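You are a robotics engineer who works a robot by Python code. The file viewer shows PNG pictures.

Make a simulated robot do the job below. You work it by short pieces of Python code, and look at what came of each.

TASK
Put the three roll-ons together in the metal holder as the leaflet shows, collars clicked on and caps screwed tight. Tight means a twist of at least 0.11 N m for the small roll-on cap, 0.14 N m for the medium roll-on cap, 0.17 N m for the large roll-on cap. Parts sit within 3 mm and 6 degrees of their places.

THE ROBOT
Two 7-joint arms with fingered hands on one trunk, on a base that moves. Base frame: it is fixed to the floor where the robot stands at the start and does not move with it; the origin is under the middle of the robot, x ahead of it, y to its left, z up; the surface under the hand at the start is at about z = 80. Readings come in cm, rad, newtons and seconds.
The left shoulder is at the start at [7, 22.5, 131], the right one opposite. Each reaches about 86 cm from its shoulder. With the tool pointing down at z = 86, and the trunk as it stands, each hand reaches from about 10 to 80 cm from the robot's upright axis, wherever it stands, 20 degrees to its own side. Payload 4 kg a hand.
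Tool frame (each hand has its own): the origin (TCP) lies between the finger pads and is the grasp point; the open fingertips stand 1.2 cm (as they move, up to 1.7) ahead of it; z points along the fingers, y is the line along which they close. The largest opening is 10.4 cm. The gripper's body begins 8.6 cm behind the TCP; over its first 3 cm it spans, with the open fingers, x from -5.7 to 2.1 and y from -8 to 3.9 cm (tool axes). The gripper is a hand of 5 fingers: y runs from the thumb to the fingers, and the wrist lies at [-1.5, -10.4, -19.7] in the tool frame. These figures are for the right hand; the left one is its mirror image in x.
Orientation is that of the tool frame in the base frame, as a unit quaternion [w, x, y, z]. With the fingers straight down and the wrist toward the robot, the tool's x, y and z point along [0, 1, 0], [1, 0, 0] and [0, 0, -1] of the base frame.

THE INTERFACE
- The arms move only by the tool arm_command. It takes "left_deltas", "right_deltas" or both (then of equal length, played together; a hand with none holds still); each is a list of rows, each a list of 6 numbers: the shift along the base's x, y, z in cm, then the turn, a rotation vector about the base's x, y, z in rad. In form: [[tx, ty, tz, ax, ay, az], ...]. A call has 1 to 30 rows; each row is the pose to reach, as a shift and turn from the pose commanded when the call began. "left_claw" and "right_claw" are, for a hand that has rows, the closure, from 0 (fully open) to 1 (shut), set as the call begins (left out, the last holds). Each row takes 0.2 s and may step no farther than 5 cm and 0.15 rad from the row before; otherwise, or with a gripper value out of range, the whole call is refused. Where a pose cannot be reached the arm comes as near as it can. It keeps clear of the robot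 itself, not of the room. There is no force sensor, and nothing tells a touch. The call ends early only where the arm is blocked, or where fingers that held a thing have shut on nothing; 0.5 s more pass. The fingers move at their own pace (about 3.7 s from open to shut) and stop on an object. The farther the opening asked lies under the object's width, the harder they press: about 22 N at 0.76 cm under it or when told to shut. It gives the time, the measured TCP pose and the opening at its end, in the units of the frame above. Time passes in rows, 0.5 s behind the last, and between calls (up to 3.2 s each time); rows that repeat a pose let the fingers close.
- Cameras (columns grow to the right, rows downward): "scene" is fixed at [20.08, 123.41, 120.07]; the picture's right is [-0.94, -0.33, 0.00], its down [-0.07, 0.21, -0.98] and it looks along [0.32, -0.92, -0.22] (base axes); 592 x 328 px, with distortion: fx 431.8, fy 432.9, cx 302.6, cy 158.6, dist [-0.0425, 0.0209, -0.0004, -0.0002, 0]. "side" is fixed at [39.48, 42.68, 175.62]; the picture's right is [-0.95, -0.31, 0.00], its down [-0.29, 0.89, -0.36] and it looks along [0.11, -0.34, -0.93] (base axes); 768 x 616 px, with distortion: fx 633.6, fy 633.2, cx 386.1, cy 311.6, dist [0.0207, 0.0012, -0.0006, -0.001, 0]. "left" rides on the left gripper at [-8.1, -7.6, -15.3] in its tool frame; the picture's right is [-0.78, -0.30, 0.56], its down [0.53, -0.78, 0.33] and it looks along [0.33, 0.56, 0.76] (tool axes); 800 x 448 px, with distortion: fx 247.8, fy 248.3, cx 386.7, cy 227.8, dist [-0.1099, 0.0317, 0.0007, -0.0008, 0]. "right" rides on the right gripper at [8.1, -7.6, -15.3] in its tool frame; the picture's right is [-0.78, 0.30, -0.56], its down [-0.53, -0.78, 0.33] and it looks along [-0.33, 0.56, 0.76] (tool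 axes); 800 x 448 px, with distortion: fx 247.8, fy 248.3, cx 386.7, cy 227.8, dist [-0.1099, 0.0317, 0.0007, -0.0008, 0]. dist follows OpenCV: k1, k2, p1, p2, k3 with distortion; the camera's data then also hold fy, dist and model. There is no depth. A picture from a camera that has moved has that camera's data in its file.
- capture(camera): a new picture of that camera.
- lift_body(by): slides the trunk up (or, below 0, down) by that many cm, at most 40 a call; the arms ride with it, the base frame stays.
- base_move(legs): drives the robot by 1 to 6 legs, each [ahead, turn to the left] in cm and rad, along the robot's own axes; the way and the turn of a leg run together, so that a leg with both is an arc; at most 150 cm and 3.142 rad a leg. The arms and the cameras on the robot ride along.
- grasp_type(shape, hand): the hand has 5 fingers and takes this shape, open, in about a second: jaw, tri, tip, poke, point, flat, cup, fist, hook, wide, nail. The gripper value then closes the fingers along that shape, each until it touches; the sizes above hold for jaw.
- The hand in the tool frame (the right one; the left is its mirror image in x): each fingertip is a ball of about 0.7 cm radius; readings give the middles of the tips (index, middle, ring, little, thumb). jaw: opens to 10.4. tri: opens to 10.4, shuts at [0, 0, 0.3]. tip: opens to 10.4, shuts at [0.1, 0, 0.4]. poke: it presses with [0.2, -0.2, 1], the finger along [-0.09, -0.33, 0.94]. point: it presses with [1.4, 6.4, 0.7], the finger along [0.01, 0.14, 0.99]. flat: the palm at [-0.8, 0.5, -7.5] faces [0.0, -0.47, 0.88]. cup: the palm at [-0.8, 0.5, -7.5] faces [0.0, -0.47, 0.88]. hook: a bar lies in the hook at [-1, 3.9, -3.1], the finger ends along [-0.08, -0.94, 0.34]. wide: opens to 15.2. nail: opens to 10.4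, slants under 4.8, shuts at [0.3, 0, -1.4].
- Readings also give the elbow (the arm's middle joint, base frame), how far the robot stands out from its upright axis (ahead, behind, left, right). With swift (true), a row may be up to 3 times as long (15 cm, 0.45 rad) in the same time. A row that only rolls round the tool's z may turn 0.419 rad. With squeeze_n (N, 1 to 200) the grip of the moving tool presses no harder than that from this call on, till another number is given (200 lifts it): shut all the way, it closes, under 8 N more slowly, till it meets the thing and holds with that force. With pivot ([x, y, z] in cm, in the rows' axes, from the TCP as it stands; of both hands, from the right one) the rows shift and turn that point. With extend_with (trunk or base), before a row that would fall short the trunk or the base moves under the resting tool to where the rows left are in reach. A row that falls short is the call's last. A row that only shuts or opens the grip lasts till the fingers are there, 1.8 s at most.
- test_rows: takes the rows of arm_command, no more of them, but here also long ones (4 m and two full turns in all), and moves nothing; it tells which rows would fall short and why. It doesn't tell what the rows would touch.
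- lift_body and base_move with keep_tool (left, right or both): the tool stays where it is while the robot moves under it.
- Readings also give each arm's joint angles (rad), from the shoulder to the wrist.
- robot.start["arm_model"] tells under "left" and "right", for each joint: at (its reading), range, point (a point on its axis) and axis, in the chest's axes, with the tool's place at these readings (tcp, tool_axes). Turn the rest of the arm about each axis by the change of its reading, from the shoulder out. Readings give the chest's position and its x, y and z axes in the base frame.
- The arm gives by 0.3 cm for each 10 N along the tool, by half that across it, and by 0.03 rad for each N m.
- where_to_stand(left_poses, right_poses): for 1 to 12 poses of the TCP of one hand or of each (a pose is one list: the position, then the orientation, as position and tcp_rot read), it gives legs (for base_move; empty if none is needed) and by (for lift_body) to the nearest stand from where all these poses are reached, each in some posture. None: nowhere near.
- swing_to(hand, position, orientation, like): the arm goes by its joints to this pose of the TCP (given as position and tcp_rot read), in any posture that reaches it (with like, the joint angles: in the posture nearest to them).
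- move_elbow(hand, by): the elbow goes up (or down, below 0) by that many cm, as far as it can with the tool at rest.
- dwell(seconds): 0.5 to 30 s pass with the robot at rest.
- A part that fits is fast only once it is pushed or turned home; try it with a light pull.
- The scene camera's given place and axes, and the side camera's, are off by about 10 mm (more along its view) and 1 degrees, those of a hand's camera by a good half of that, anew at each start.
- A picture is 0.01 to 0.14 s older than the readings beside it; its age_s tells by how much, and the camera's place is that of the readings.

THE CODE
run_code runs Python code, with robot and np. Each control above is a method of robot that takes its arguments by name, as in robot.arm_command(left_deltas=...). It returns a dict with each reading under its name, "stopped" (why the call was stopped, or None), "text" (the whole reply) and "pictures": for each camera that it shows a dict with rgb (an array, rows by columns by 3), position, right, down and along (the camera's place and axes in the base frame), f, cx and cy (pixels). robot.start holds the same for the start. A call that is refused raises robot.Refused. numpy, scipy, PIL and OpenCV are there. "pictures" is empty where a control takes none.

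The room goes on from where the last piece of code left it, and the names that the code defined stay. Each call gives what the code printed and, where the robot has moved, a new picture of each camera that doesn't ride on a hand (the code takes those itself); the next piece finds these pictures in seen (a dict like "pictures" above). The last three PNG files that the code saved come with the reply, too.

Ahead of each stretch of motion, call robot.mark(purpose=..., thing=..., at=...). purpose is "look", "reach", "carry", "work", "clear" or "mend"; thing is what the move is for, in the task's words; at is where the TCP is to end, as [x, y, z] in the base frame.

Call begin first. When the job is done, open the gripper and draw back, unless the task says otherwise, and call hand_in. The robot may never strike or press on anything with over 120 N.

Request:
begin()

```text
The code runs in /workdir/runs/start0.
time: 0.0
left_position: [50.51, 25.68, 111.05]
left_tcp_rot: [-0.001, 0.707, 0.707, 0.001]
left_finger_gap: 10.4
left_shape: jaw
left_fingertips: [[-0.5, 5.79, 0.29], [1.01, 5.92, 0.38], [2.84, 6.02, 0.0], [4.26, 5.69, -1.93], [-0.07, -5.9, 0.19]]
left_joint angles: [0.546, 0.576, -0.19, 2.171, 0.571, -1.881, 0.48]
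left_elbow: [23.47, 40.48, 108.55]
right_position: [46.57, -15.75, 106.64]
right_tcp_rot: [0.0, 0.707, 0.707, 0.0]
right_finger_gap: 10.36
right_shape: jaw
right_fingertips: [[0.54, 5.81, 0.33], [-1.1, 5.94, 0.42], [-2.77, 5.85, -0.07], [-4.28, 5.73, -1.91], [0.01, -5.86, 0.2]]
right_joint angles: [0.37, 0.143, -0.279, 2.293, 0.061, -1.988, 0.333]
right_elbow: [20.65, -26.71, 101.4]
trunk travel left (down, up): [-80.5, 13.5]
robot x, y, heading: [0.66, 0.02, -0.001]
stands out: [58.2, 27.0, 47.7, 32.7]
chest position: [0.01, -0.04, 130.95]
chest axes: [[1.0, 0.0, -0.0002], [0.0, 1.0, -0.0001], [0.0002, 0.0001, 1.0]]
at 0 s; pictures: scene, side
```

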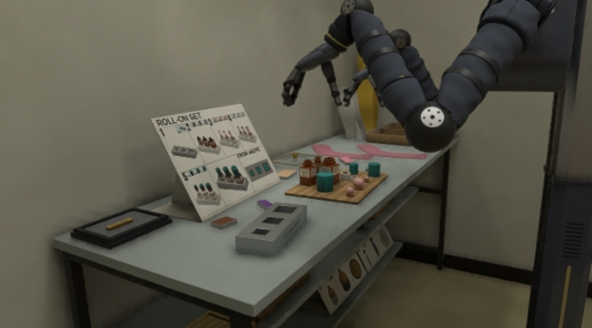

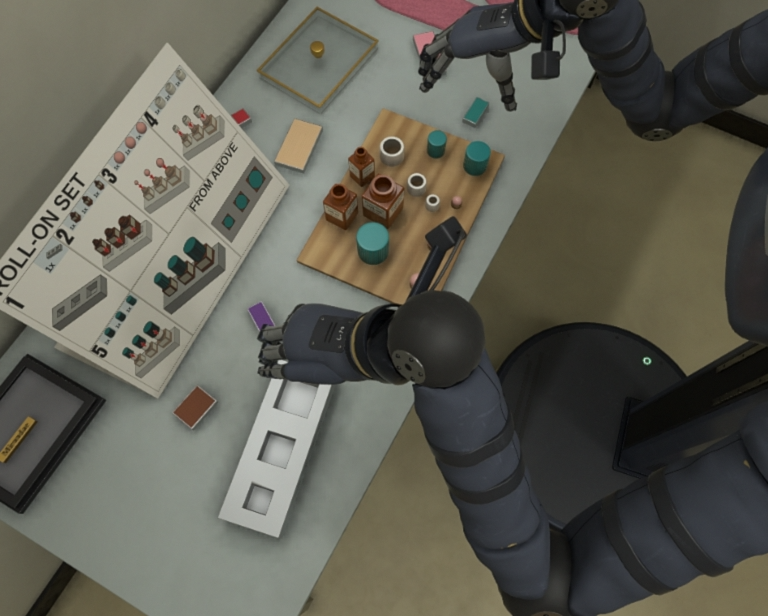

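```python
import cv2, os
from PIL import Image
print(robot.start.keys())
print(robot.start['arm_model'])
P={}
for c in ['scene','side','left','right']:
    r=robot.capture(camera=c)
    P[c]=r['pictures'][c]
    print(c,{k:v for k,v in P[c].items() if k!='rgb'})
def save(img,name,box=None,s=1):
    if box: img=img[box[1]:box[3],box[0]:box[2]]
    if s!=1: img=cv2.resize(img,None,fx=s,fy=s,interpolation=cv2.INTER_CUBIC)
    Image.fromarray(img).save(name)
save(P['side']['rgb'],'a.png',(0,30,300,410),4)
save(P['left']['rgb'],'b.png',None,2)
save(P['right']['rgb'],'c.png',None,2)
```

```text
dict_keys(['stopped', 'text', 'time', 'left_position', 'left_tcp_rot', 'left_finger_gap', 'left_shape', 'left_fingertips', 'left_joint angles', 'left_elbow', 'right_position', 'right_tcp_rot', 'right_finger_gap', 'right_shape', 'right_fingertips', 'right_joint angles', 'right_elbow', 'trunk travel left (down, up)', 'robot x, y, heading', 'stands out', 'chest position', 'chest axes', 'pictures', 'arm_model'])
{'left': {'at': [0.54699, 0.57631, -0.19094, 2.17049, 0.56985, -1.88216, 0.47944], 'range': [[-1.15192, 2.96706], [-0.40143, 2.56563], [-2.56563, 2.56563], [0.03491, 2.51327], [-2.86234, 2.86234], [-2.00713, 2.00713], [-3.00197, 3.00197]], 'point': [[6.98, 15.49, 0.01], [6.98, 22.49, 0.01], [11.3, 27.89, -7.08], [23.16, 40.15, -22.78], [29.75, 36.52, -16.01], [40.09, 27.27, -0.14], [43.4, 27.27, -4.54]], 'axis': [[0.0, -1.0, -0.0001], [0.854, 0.0, 0.5202], [-0.4362, -0.5449, 0.7161], [0.1162, -0.8232, -0.5557], [-0.4904, 0.439, -0.7528], [-0.3682, -0.8874, -0.2775], [-0.6017, -0.0002, 0.7987]], 'slides': [False, False, False, False, False, False, False], 'tcp': [50.53, 25.77, -19.87], 'tool_axes': [[-0.0003, 1.0, 0.0], [1.0, 0.0003, -0.0002], [-0.0002, 0.0, -1.0]]}, 'right': {'at':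 [0.36949, 0.14277, -0.27908, 2.29336, 0.06178, -1.98793, 0.33266], 'range': [[-1.15192, 2.96706], [-0.40143, 2.56563], [-2.56563, 2.56563], [0.03491, 2.51327], [-2.86234, 2.86234], [-2.00713, 2.00713], [-3.00197, 3.00197]], 'point': [[6.98, -15.51, 0.01], [6.98, -22.51, 0.01], [10.52, -23.92, -9.13], [20.6, -26.66, -29.83], [26.77, -23.55, -22.44], [36.18, -17.25, -4.65], [39.49, -17.25, -9.05]], 'axis': [[0.0, -1.0, -0.0001], [-0.9324, 0.0, -0.3614], [0.3577, -0.1422, -0.923], [0.2074, -0.9516, 0.227], [0.4464, 0.2985, 0.8436], [0.2608, -0.9452, 0.1965], [0.6017, 0.0, -0.7987]], 'slides': [False, False, False, False, False, False, False], 'tcp': [46.63, -15.75, -24.38], 'tool_axes': [[0.0001, 1.0, 0.0], [1.0, -0.0001, -0.0001], [-0.0001, 0.0, -1.0]]}}
scene {'position': array([ 20.08, 123.41, 120.07]), 'right': array([-0.9435, -0.3313,  0.    ]), 'down': array([-0.0729,  0.2076, -0.9755]), 'along': array([ 0.3232, -0.9204, -0.2201]), 'f': 431.8, 'cx': 302.6, 'cy': 158.6, 'fy': 432.9, 'dist': array([-0.0425,  0.0209, -0.0004, -0.0002,  0.    ]), 'model': 'radial', 'age_s': 0.053}
side {'position': array([ 39.48,  42.68, 175.62]), 'right': array([-0.9501, -0.3121,  0.    ]), 'down': array([-0.2913,  0.8868, -0.3589]), 'along': array([ 0.112 , -0.341 , -0.9334]), 'f': 633.6, 'cx': 386.1, 'cy': 311.6, 'fy': 633.2, 'dist': array([ 0.0207,  0.0012, -0.0006, -0.001 ,  0.    ]), 'model': 'radial', 'age_s': 0.05}
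left {'position': array([ 42.86,  17.72, 126.45]), 'right': array([-0.2964, -0.776 , -0.5567]), 'down': array([-0.7772,  0.5348, -0.3316]), 'along': array([ 0.5551,  0.3344, -0.7617]), 'f': 247.8, 'cx': 386.7, 'cy': 227.8, 'fy': 248.3, 'dist': array([-0.1099,  0.0317,  0.0007, -0.0008,  0.    ]), 'model': 'radial', 'age_s': 0.025}
right {'position': array([ 38.91,  -7.68, 121.74]), 'right': array([ 0.2958, -0.775 ,  0.5586]), 'down': array([-0.7768, -0.5354, -0.3315]), 'along': array([ 0.5558, -0.3358, -0.7604]), 'f': 247.8, 'cx': 386.7, 'cy': 227.8, 'fy': 248.3, 'dist': array([-0.1099,  0.0317,  0.0007, -0.0008,  0.    ]), 'model': 'radial', 'age_s': 0.034}
at 0 s; pictures: a.png, b.png, c.png
```

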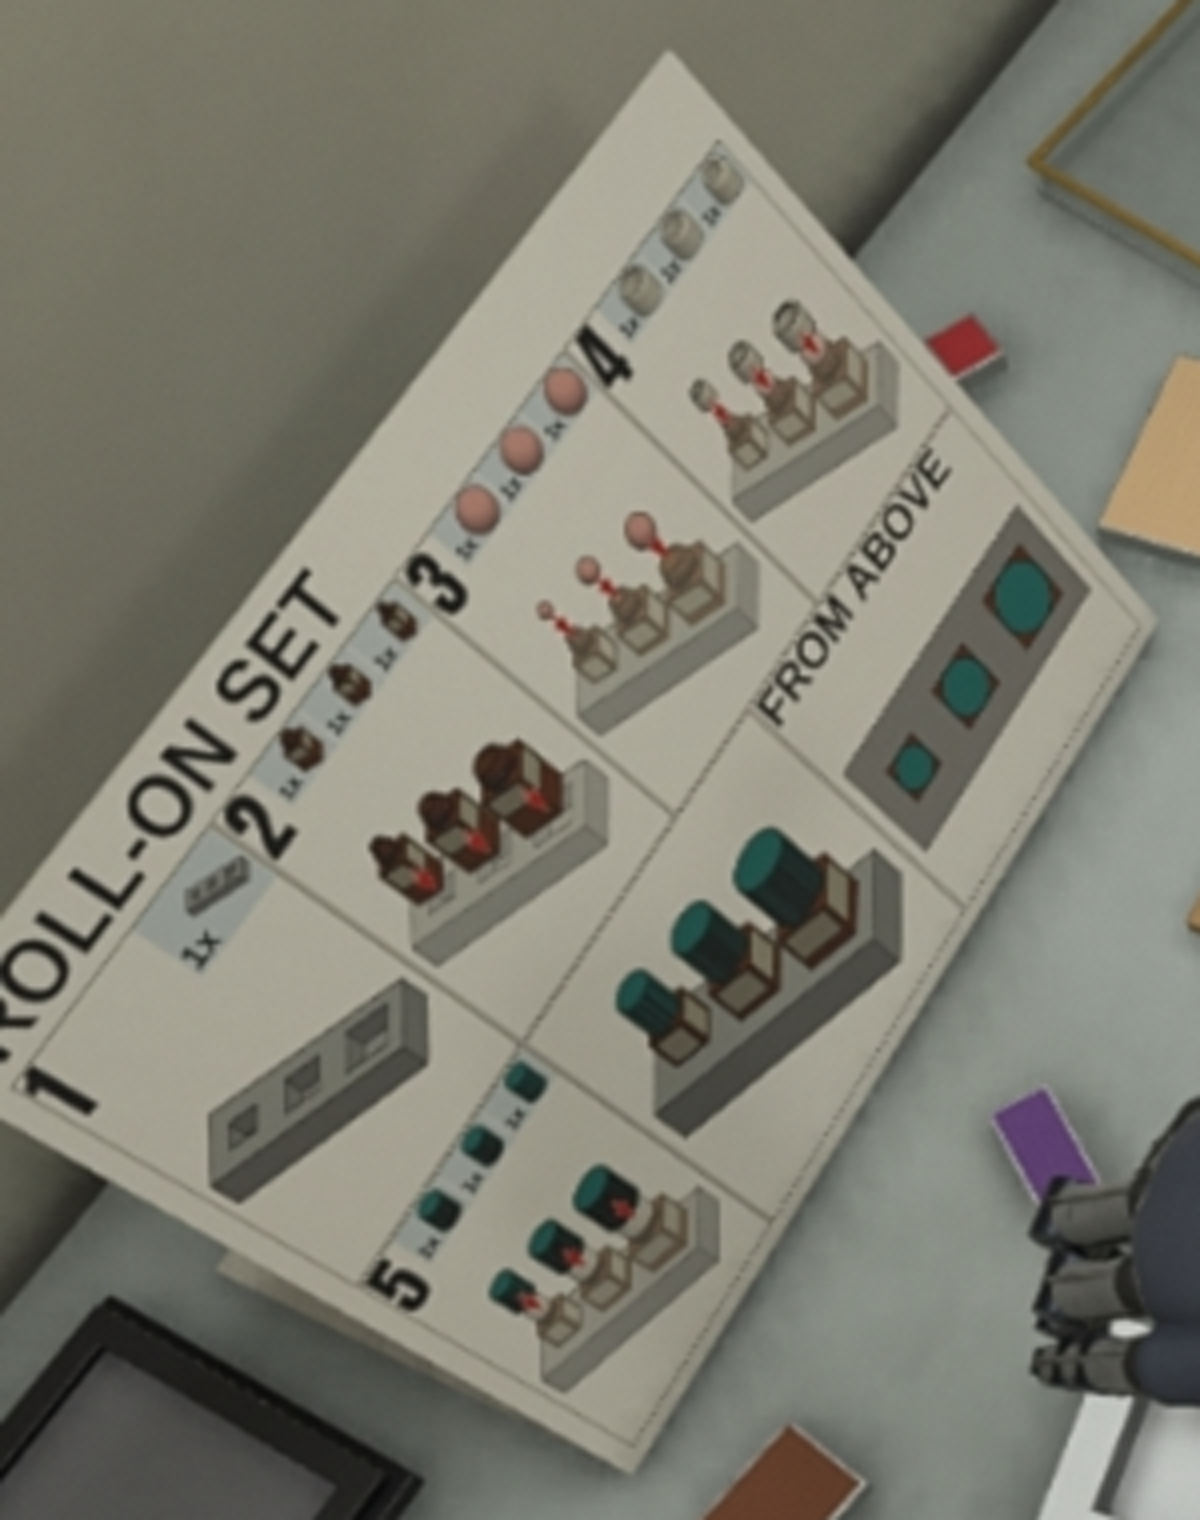

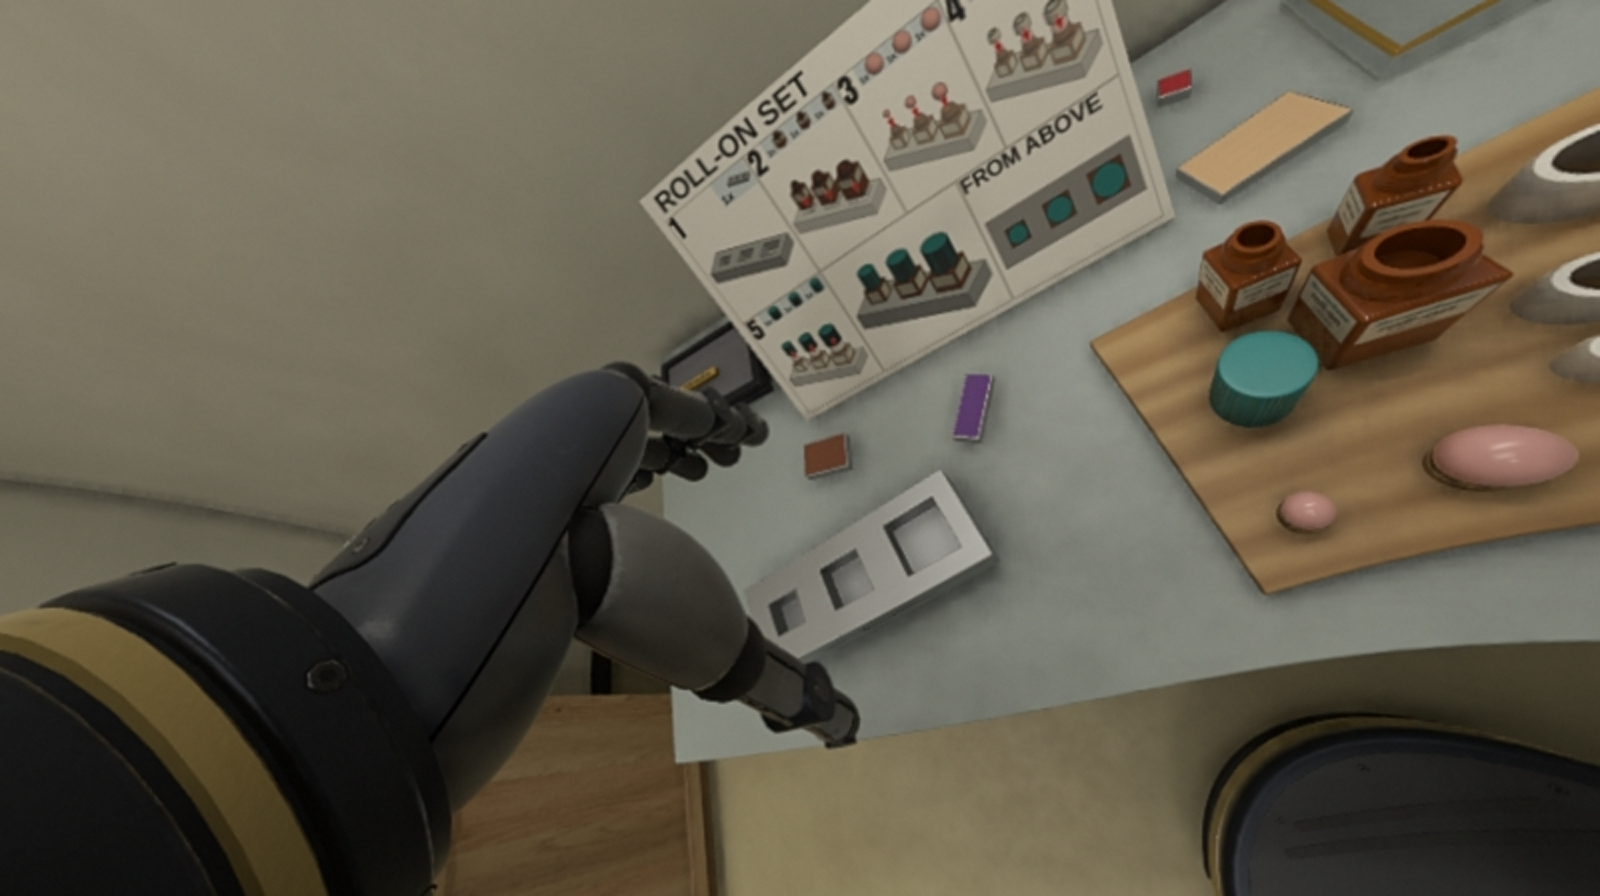

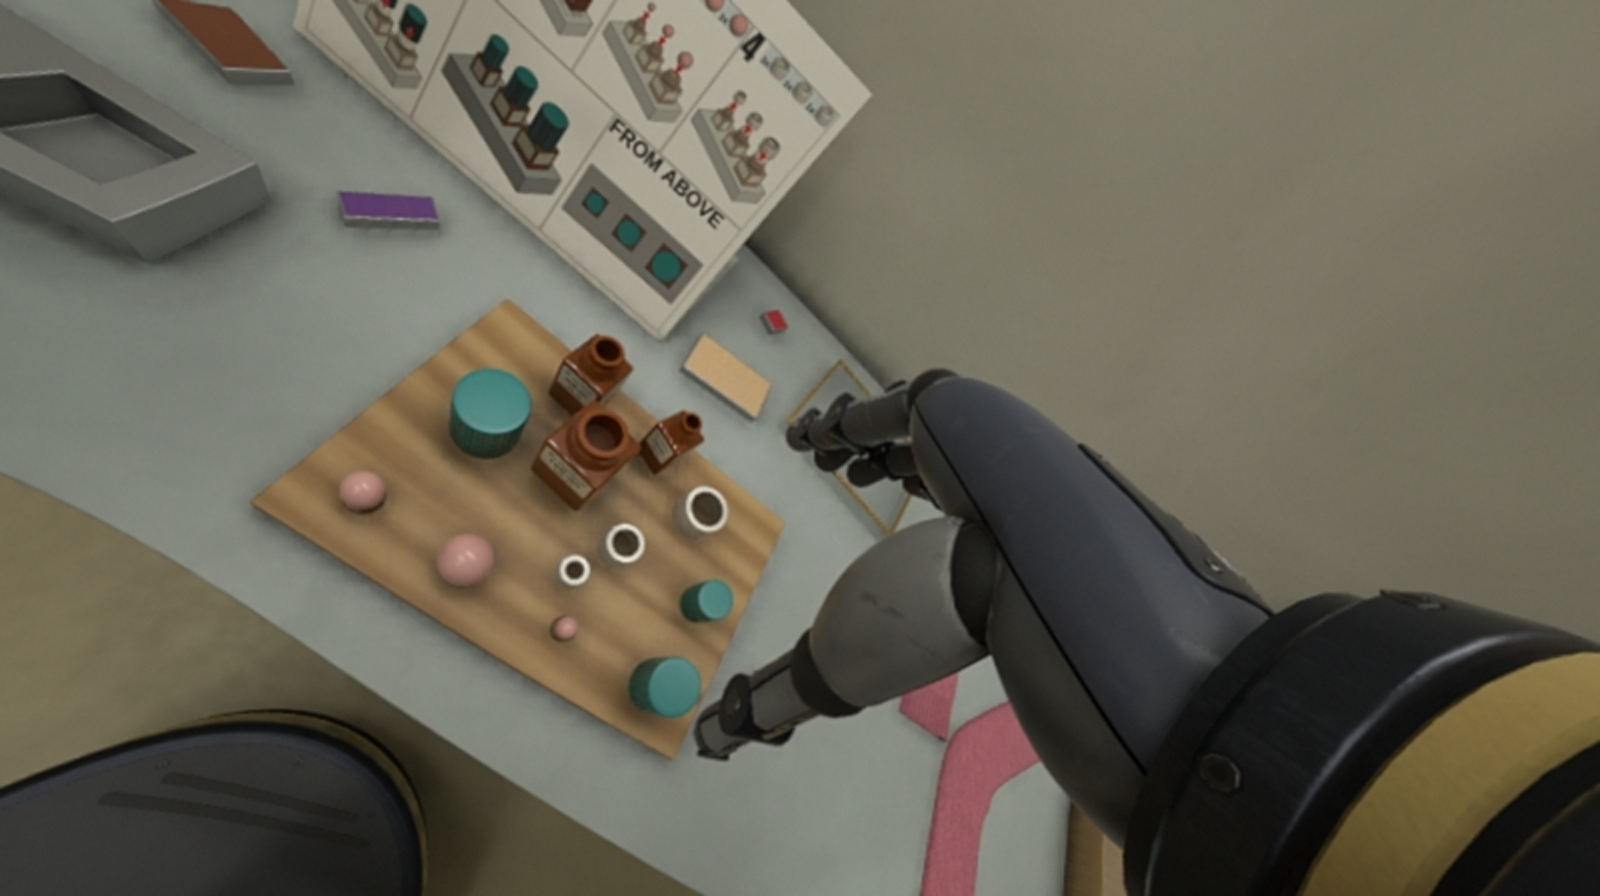

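```python
def cap(c,n=6):
    ims=[]
    for i in range(n):
        r=robot.capture(camera=c); p=r['pictures'][c]; ims.append(p['rgb'].astype(float))
    p=dict(p); p['rgb']=np.clip(np.mean(ims,0)+.5,0,255).astype(np.uint8); p['r']={k:v for k,v in r.items() if k!='pictures'}
    p['std']=np.std(ims,0).mean()
    return p
P0={c:cap(c,8) for c in ['scene','side','left','right']}
print({c:P0[c]['std'] for c in P0}); print(P0['left']['r'])
def zoom(p,name,box,s=6,grid=10,gamma=1.0,pts=None):
    img=p['rgb'] if isinstance(p,dict) else p
    x0,y0,x1,y1=box
    im=img[y0:y1,x0:x1]
    im=cv2.resize(im,None,fx=s,fy=s,interpolation=cv2.INTER_CUBIC)
    if gamma!=1: im=(255*(im/255.)**gamma).astype(np.uint8)
    im=im.copy()
    if grid:
        for x in range((x0//grid+1)*grid,x1,grid):
            X=int((x-x0+.5)*s); cv2.line(im,(X,0),(X,8),(255,255,0),1)
            if x%(2*grid)==0: cv2.putText(im,str(x),(X-12,22),0,.42,(255,255,0),1)
        for y in range((y0//grid+1)*grid,y1,grid):
            Y=int((y-y0+.5)*s); cv2.line(im,(0,Y),(8,Y),(255,255,0),1)
            if y%(2*grid)==0: cv2.putText(im,str(y),(10,Y+4),0,.42,(255,255,0),1)
    if pts is not None:
        for q in pts:
            cv2.circle(im,(int(round((q[0]-x0+.5)*s-.5)),int(round((q[1]-y0+.5)*s-.5))),1,(0,255,0),-1)
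    Image.fromarray(im).save(name)
zoom(P0['side'],'a.png',(290,100,510,310),6,gamma=.8)
zoom(P0['right'],'b.png',(120,140,400,390),5,gamma=.8)
zoom(P0['scene'],'c.png',(220,135,400,265),8,gamma=.7)
```

```text
{'scene': np.float64(0.6906767403467872), 'side': np.float64(0.6978365887966393), 'left': np.float64(3.9498192903783655), 'right': np.float64(3.1591511278691726)}
{'stopped': None, 'text': 'taken', 'taken': ''}
at 0 s; pictures: a.png, b.png, c.png
```

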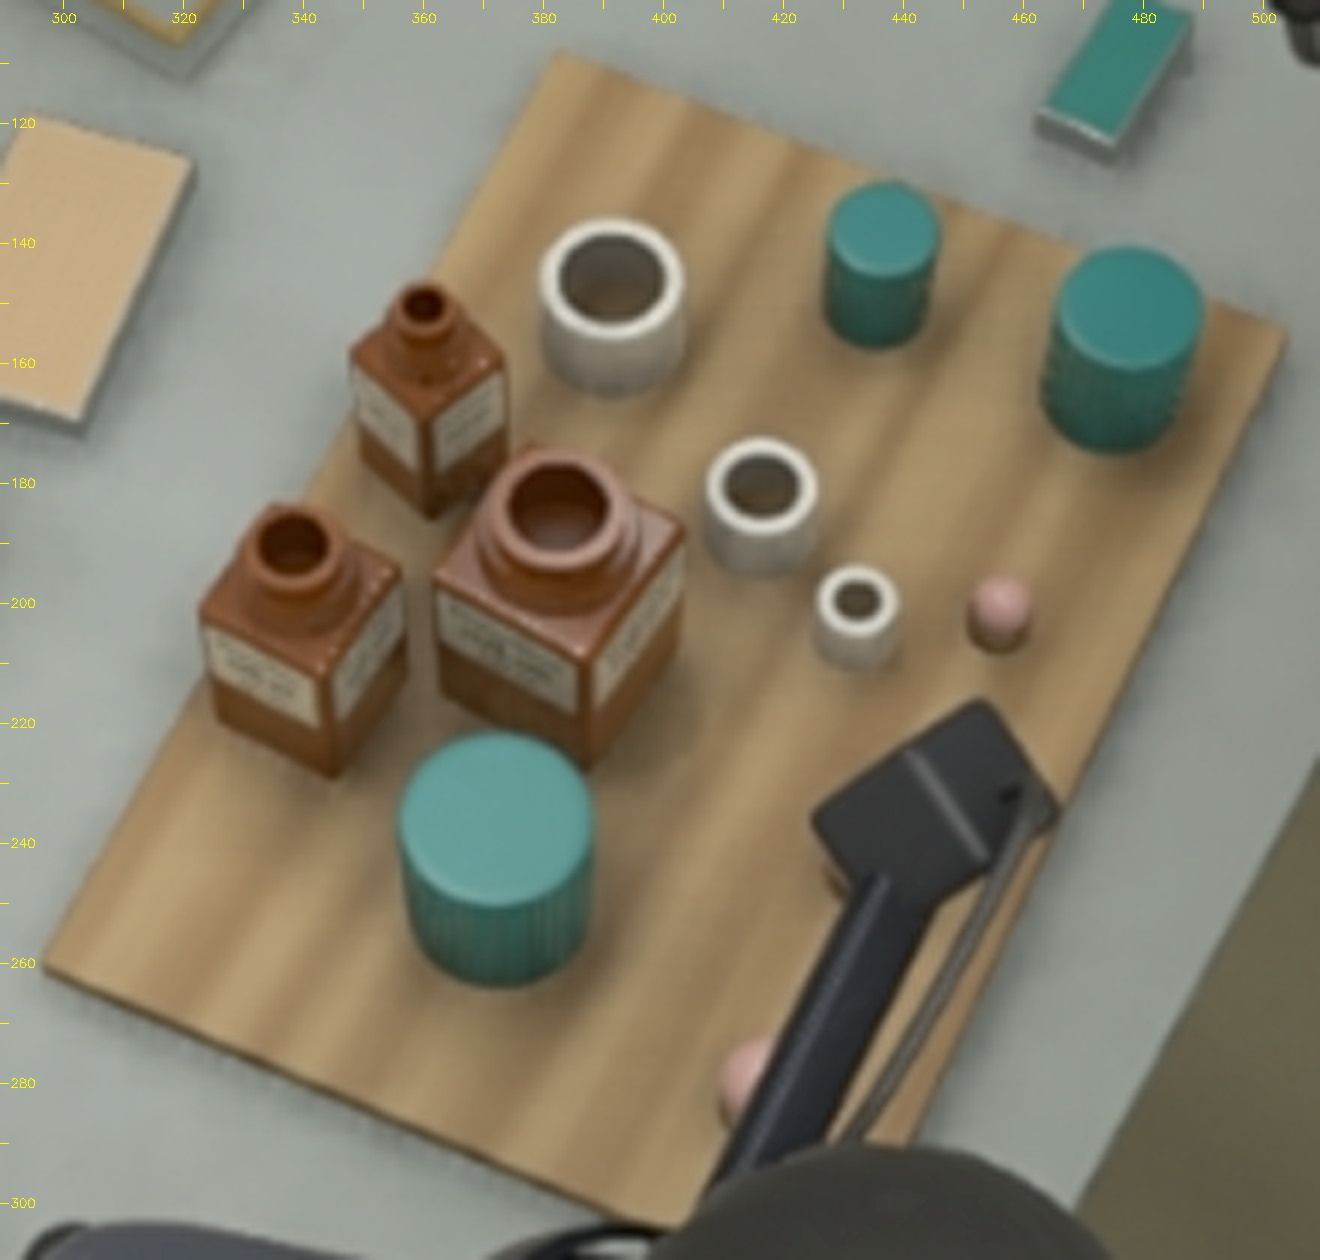

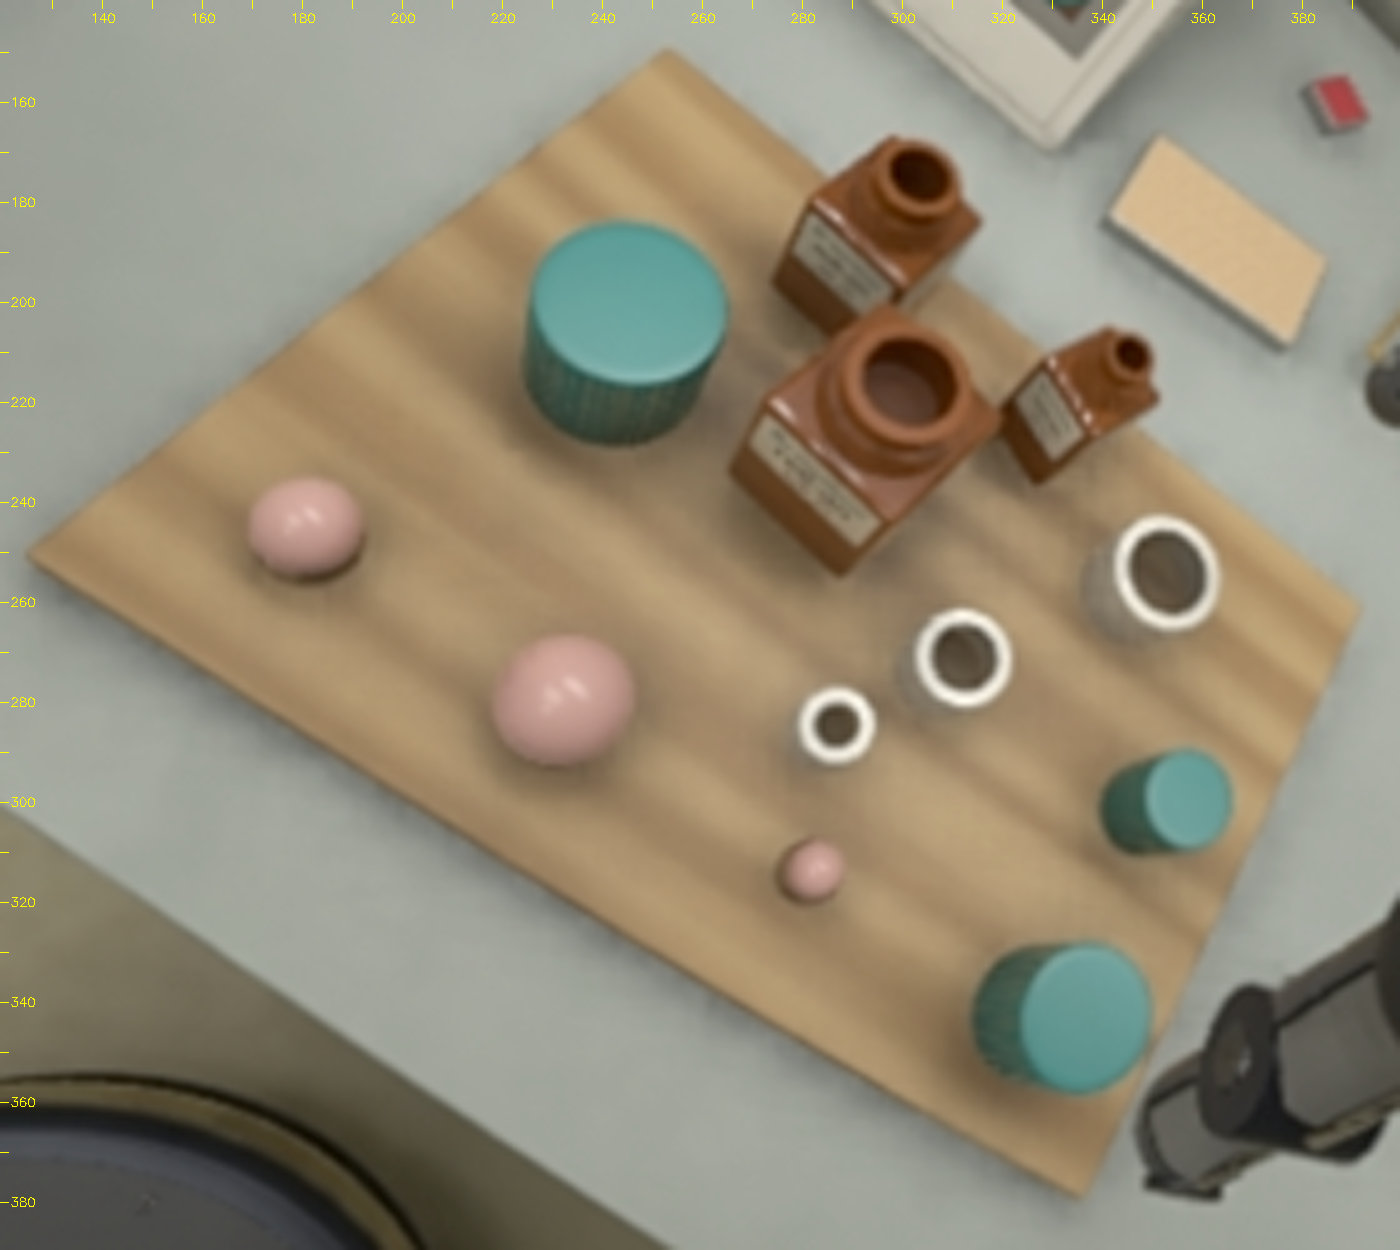

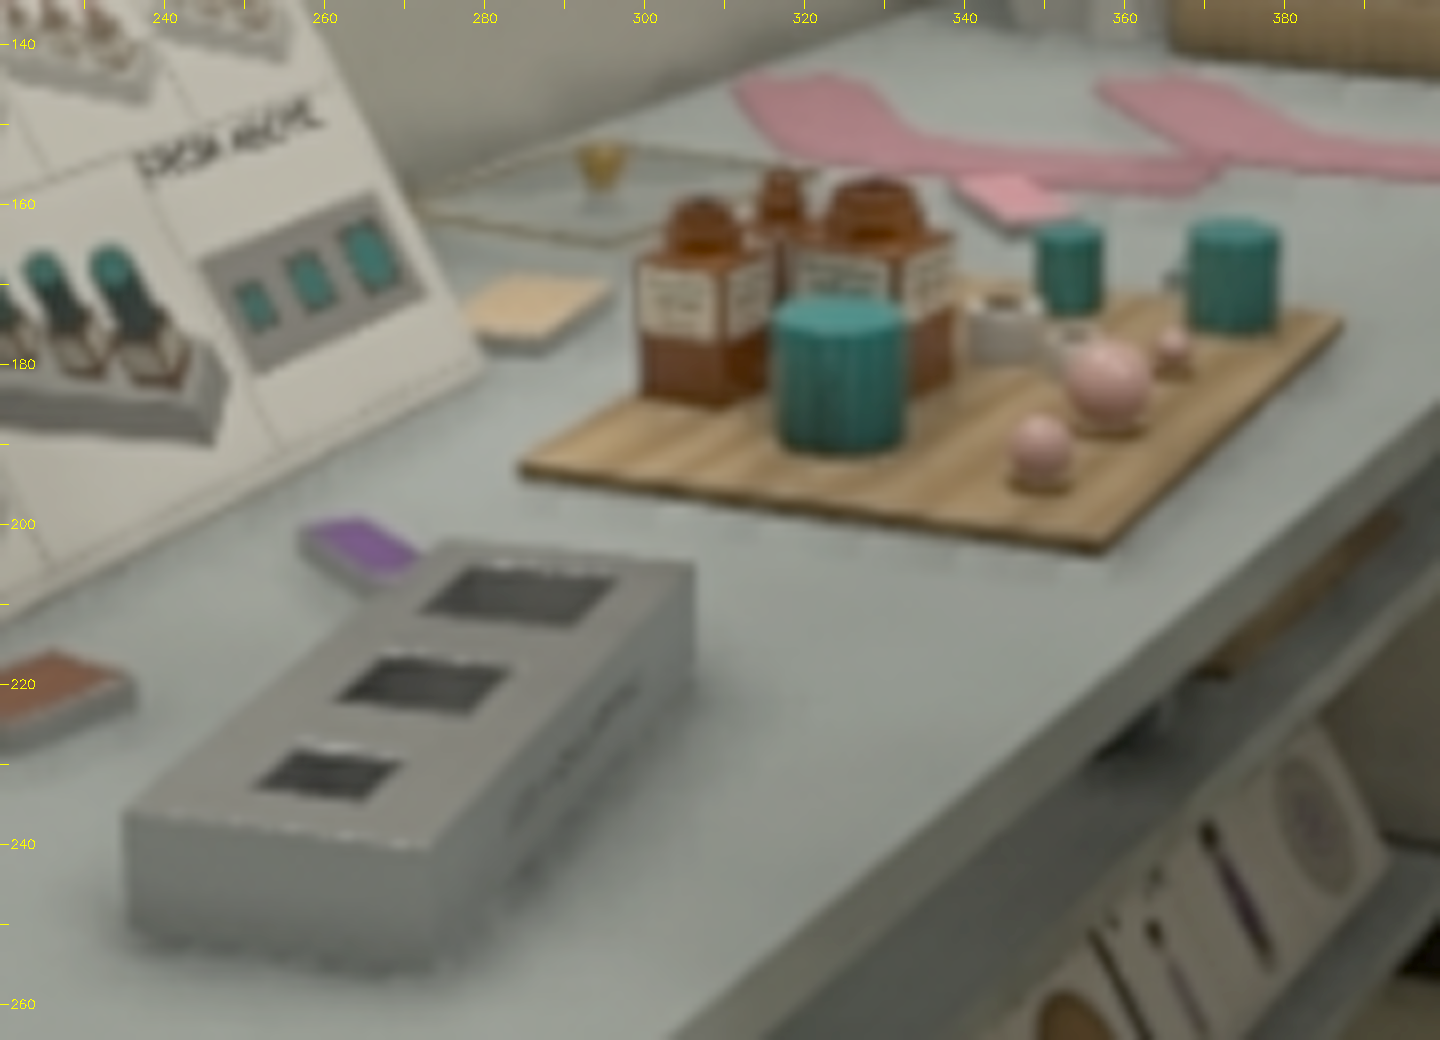

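```python
zoom(P0['left'],'a.png',(530,30,800,310),5,gamma=.8)
zoom(P0['left'],'b.png',(360,170,520,345),8,gamma=.8)
zoom(P0['side'],'c.png',(160,290,345,550),6,gamma=.8)
```

```text
at 0 s; pictures: a.png, b.png, c.png
```

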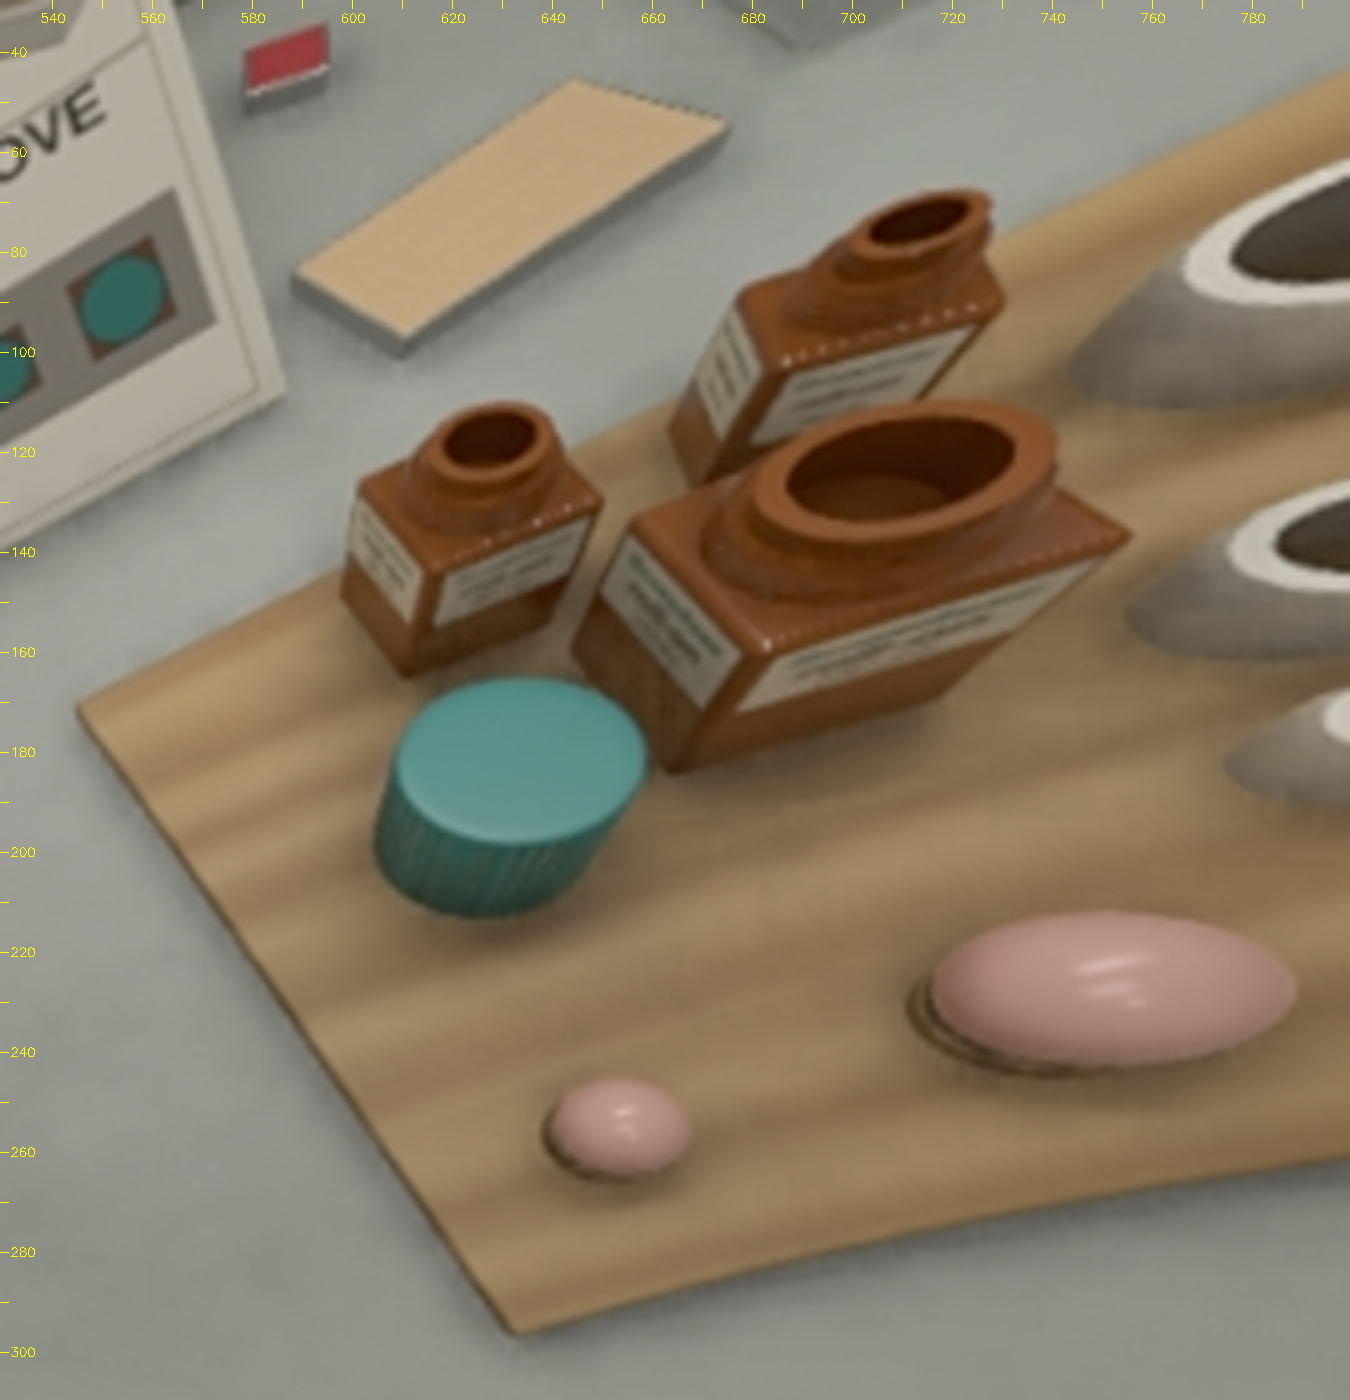

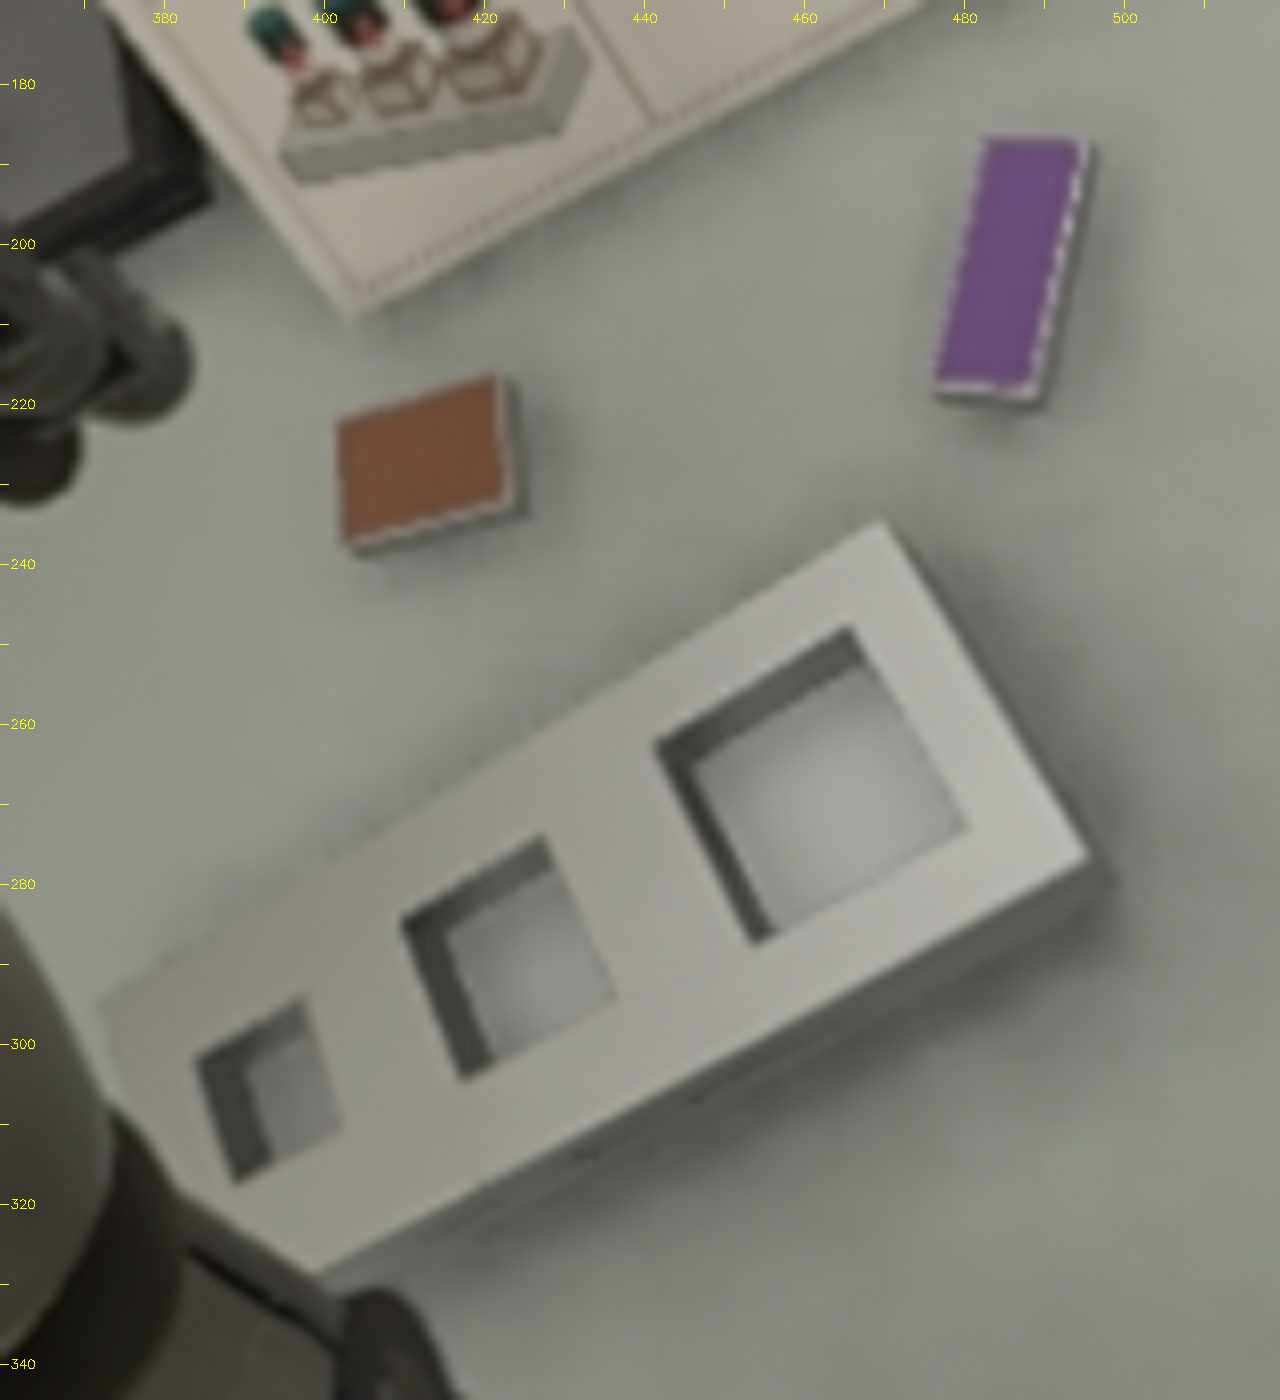

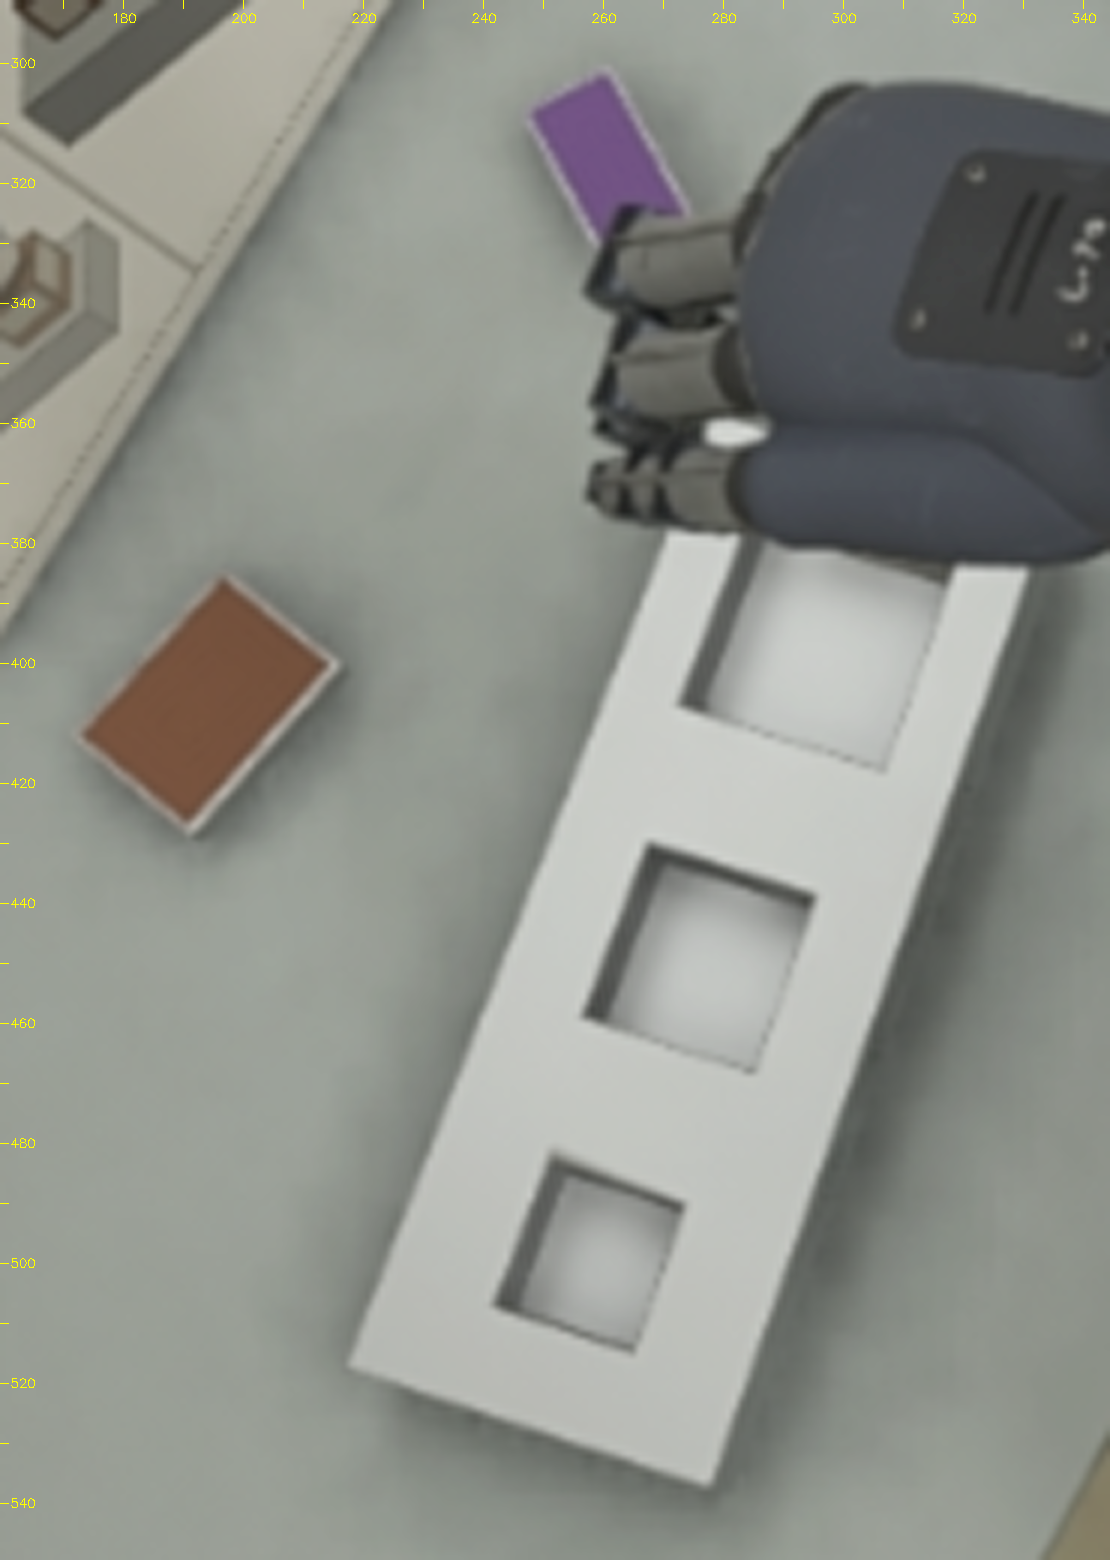

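```python
zoom(P0['right'],'a.png',(0,0,240,150),6,gamma=.8)
zoom(P0['side'],'b.png',(220,0,540,200),5,gamma=.8)
zoom(P0['scene'],'c.png',(140,60,380,240),6,gamma=.7)
```

```text
at 0 s; pictures: a.png, b.png, c.png
```

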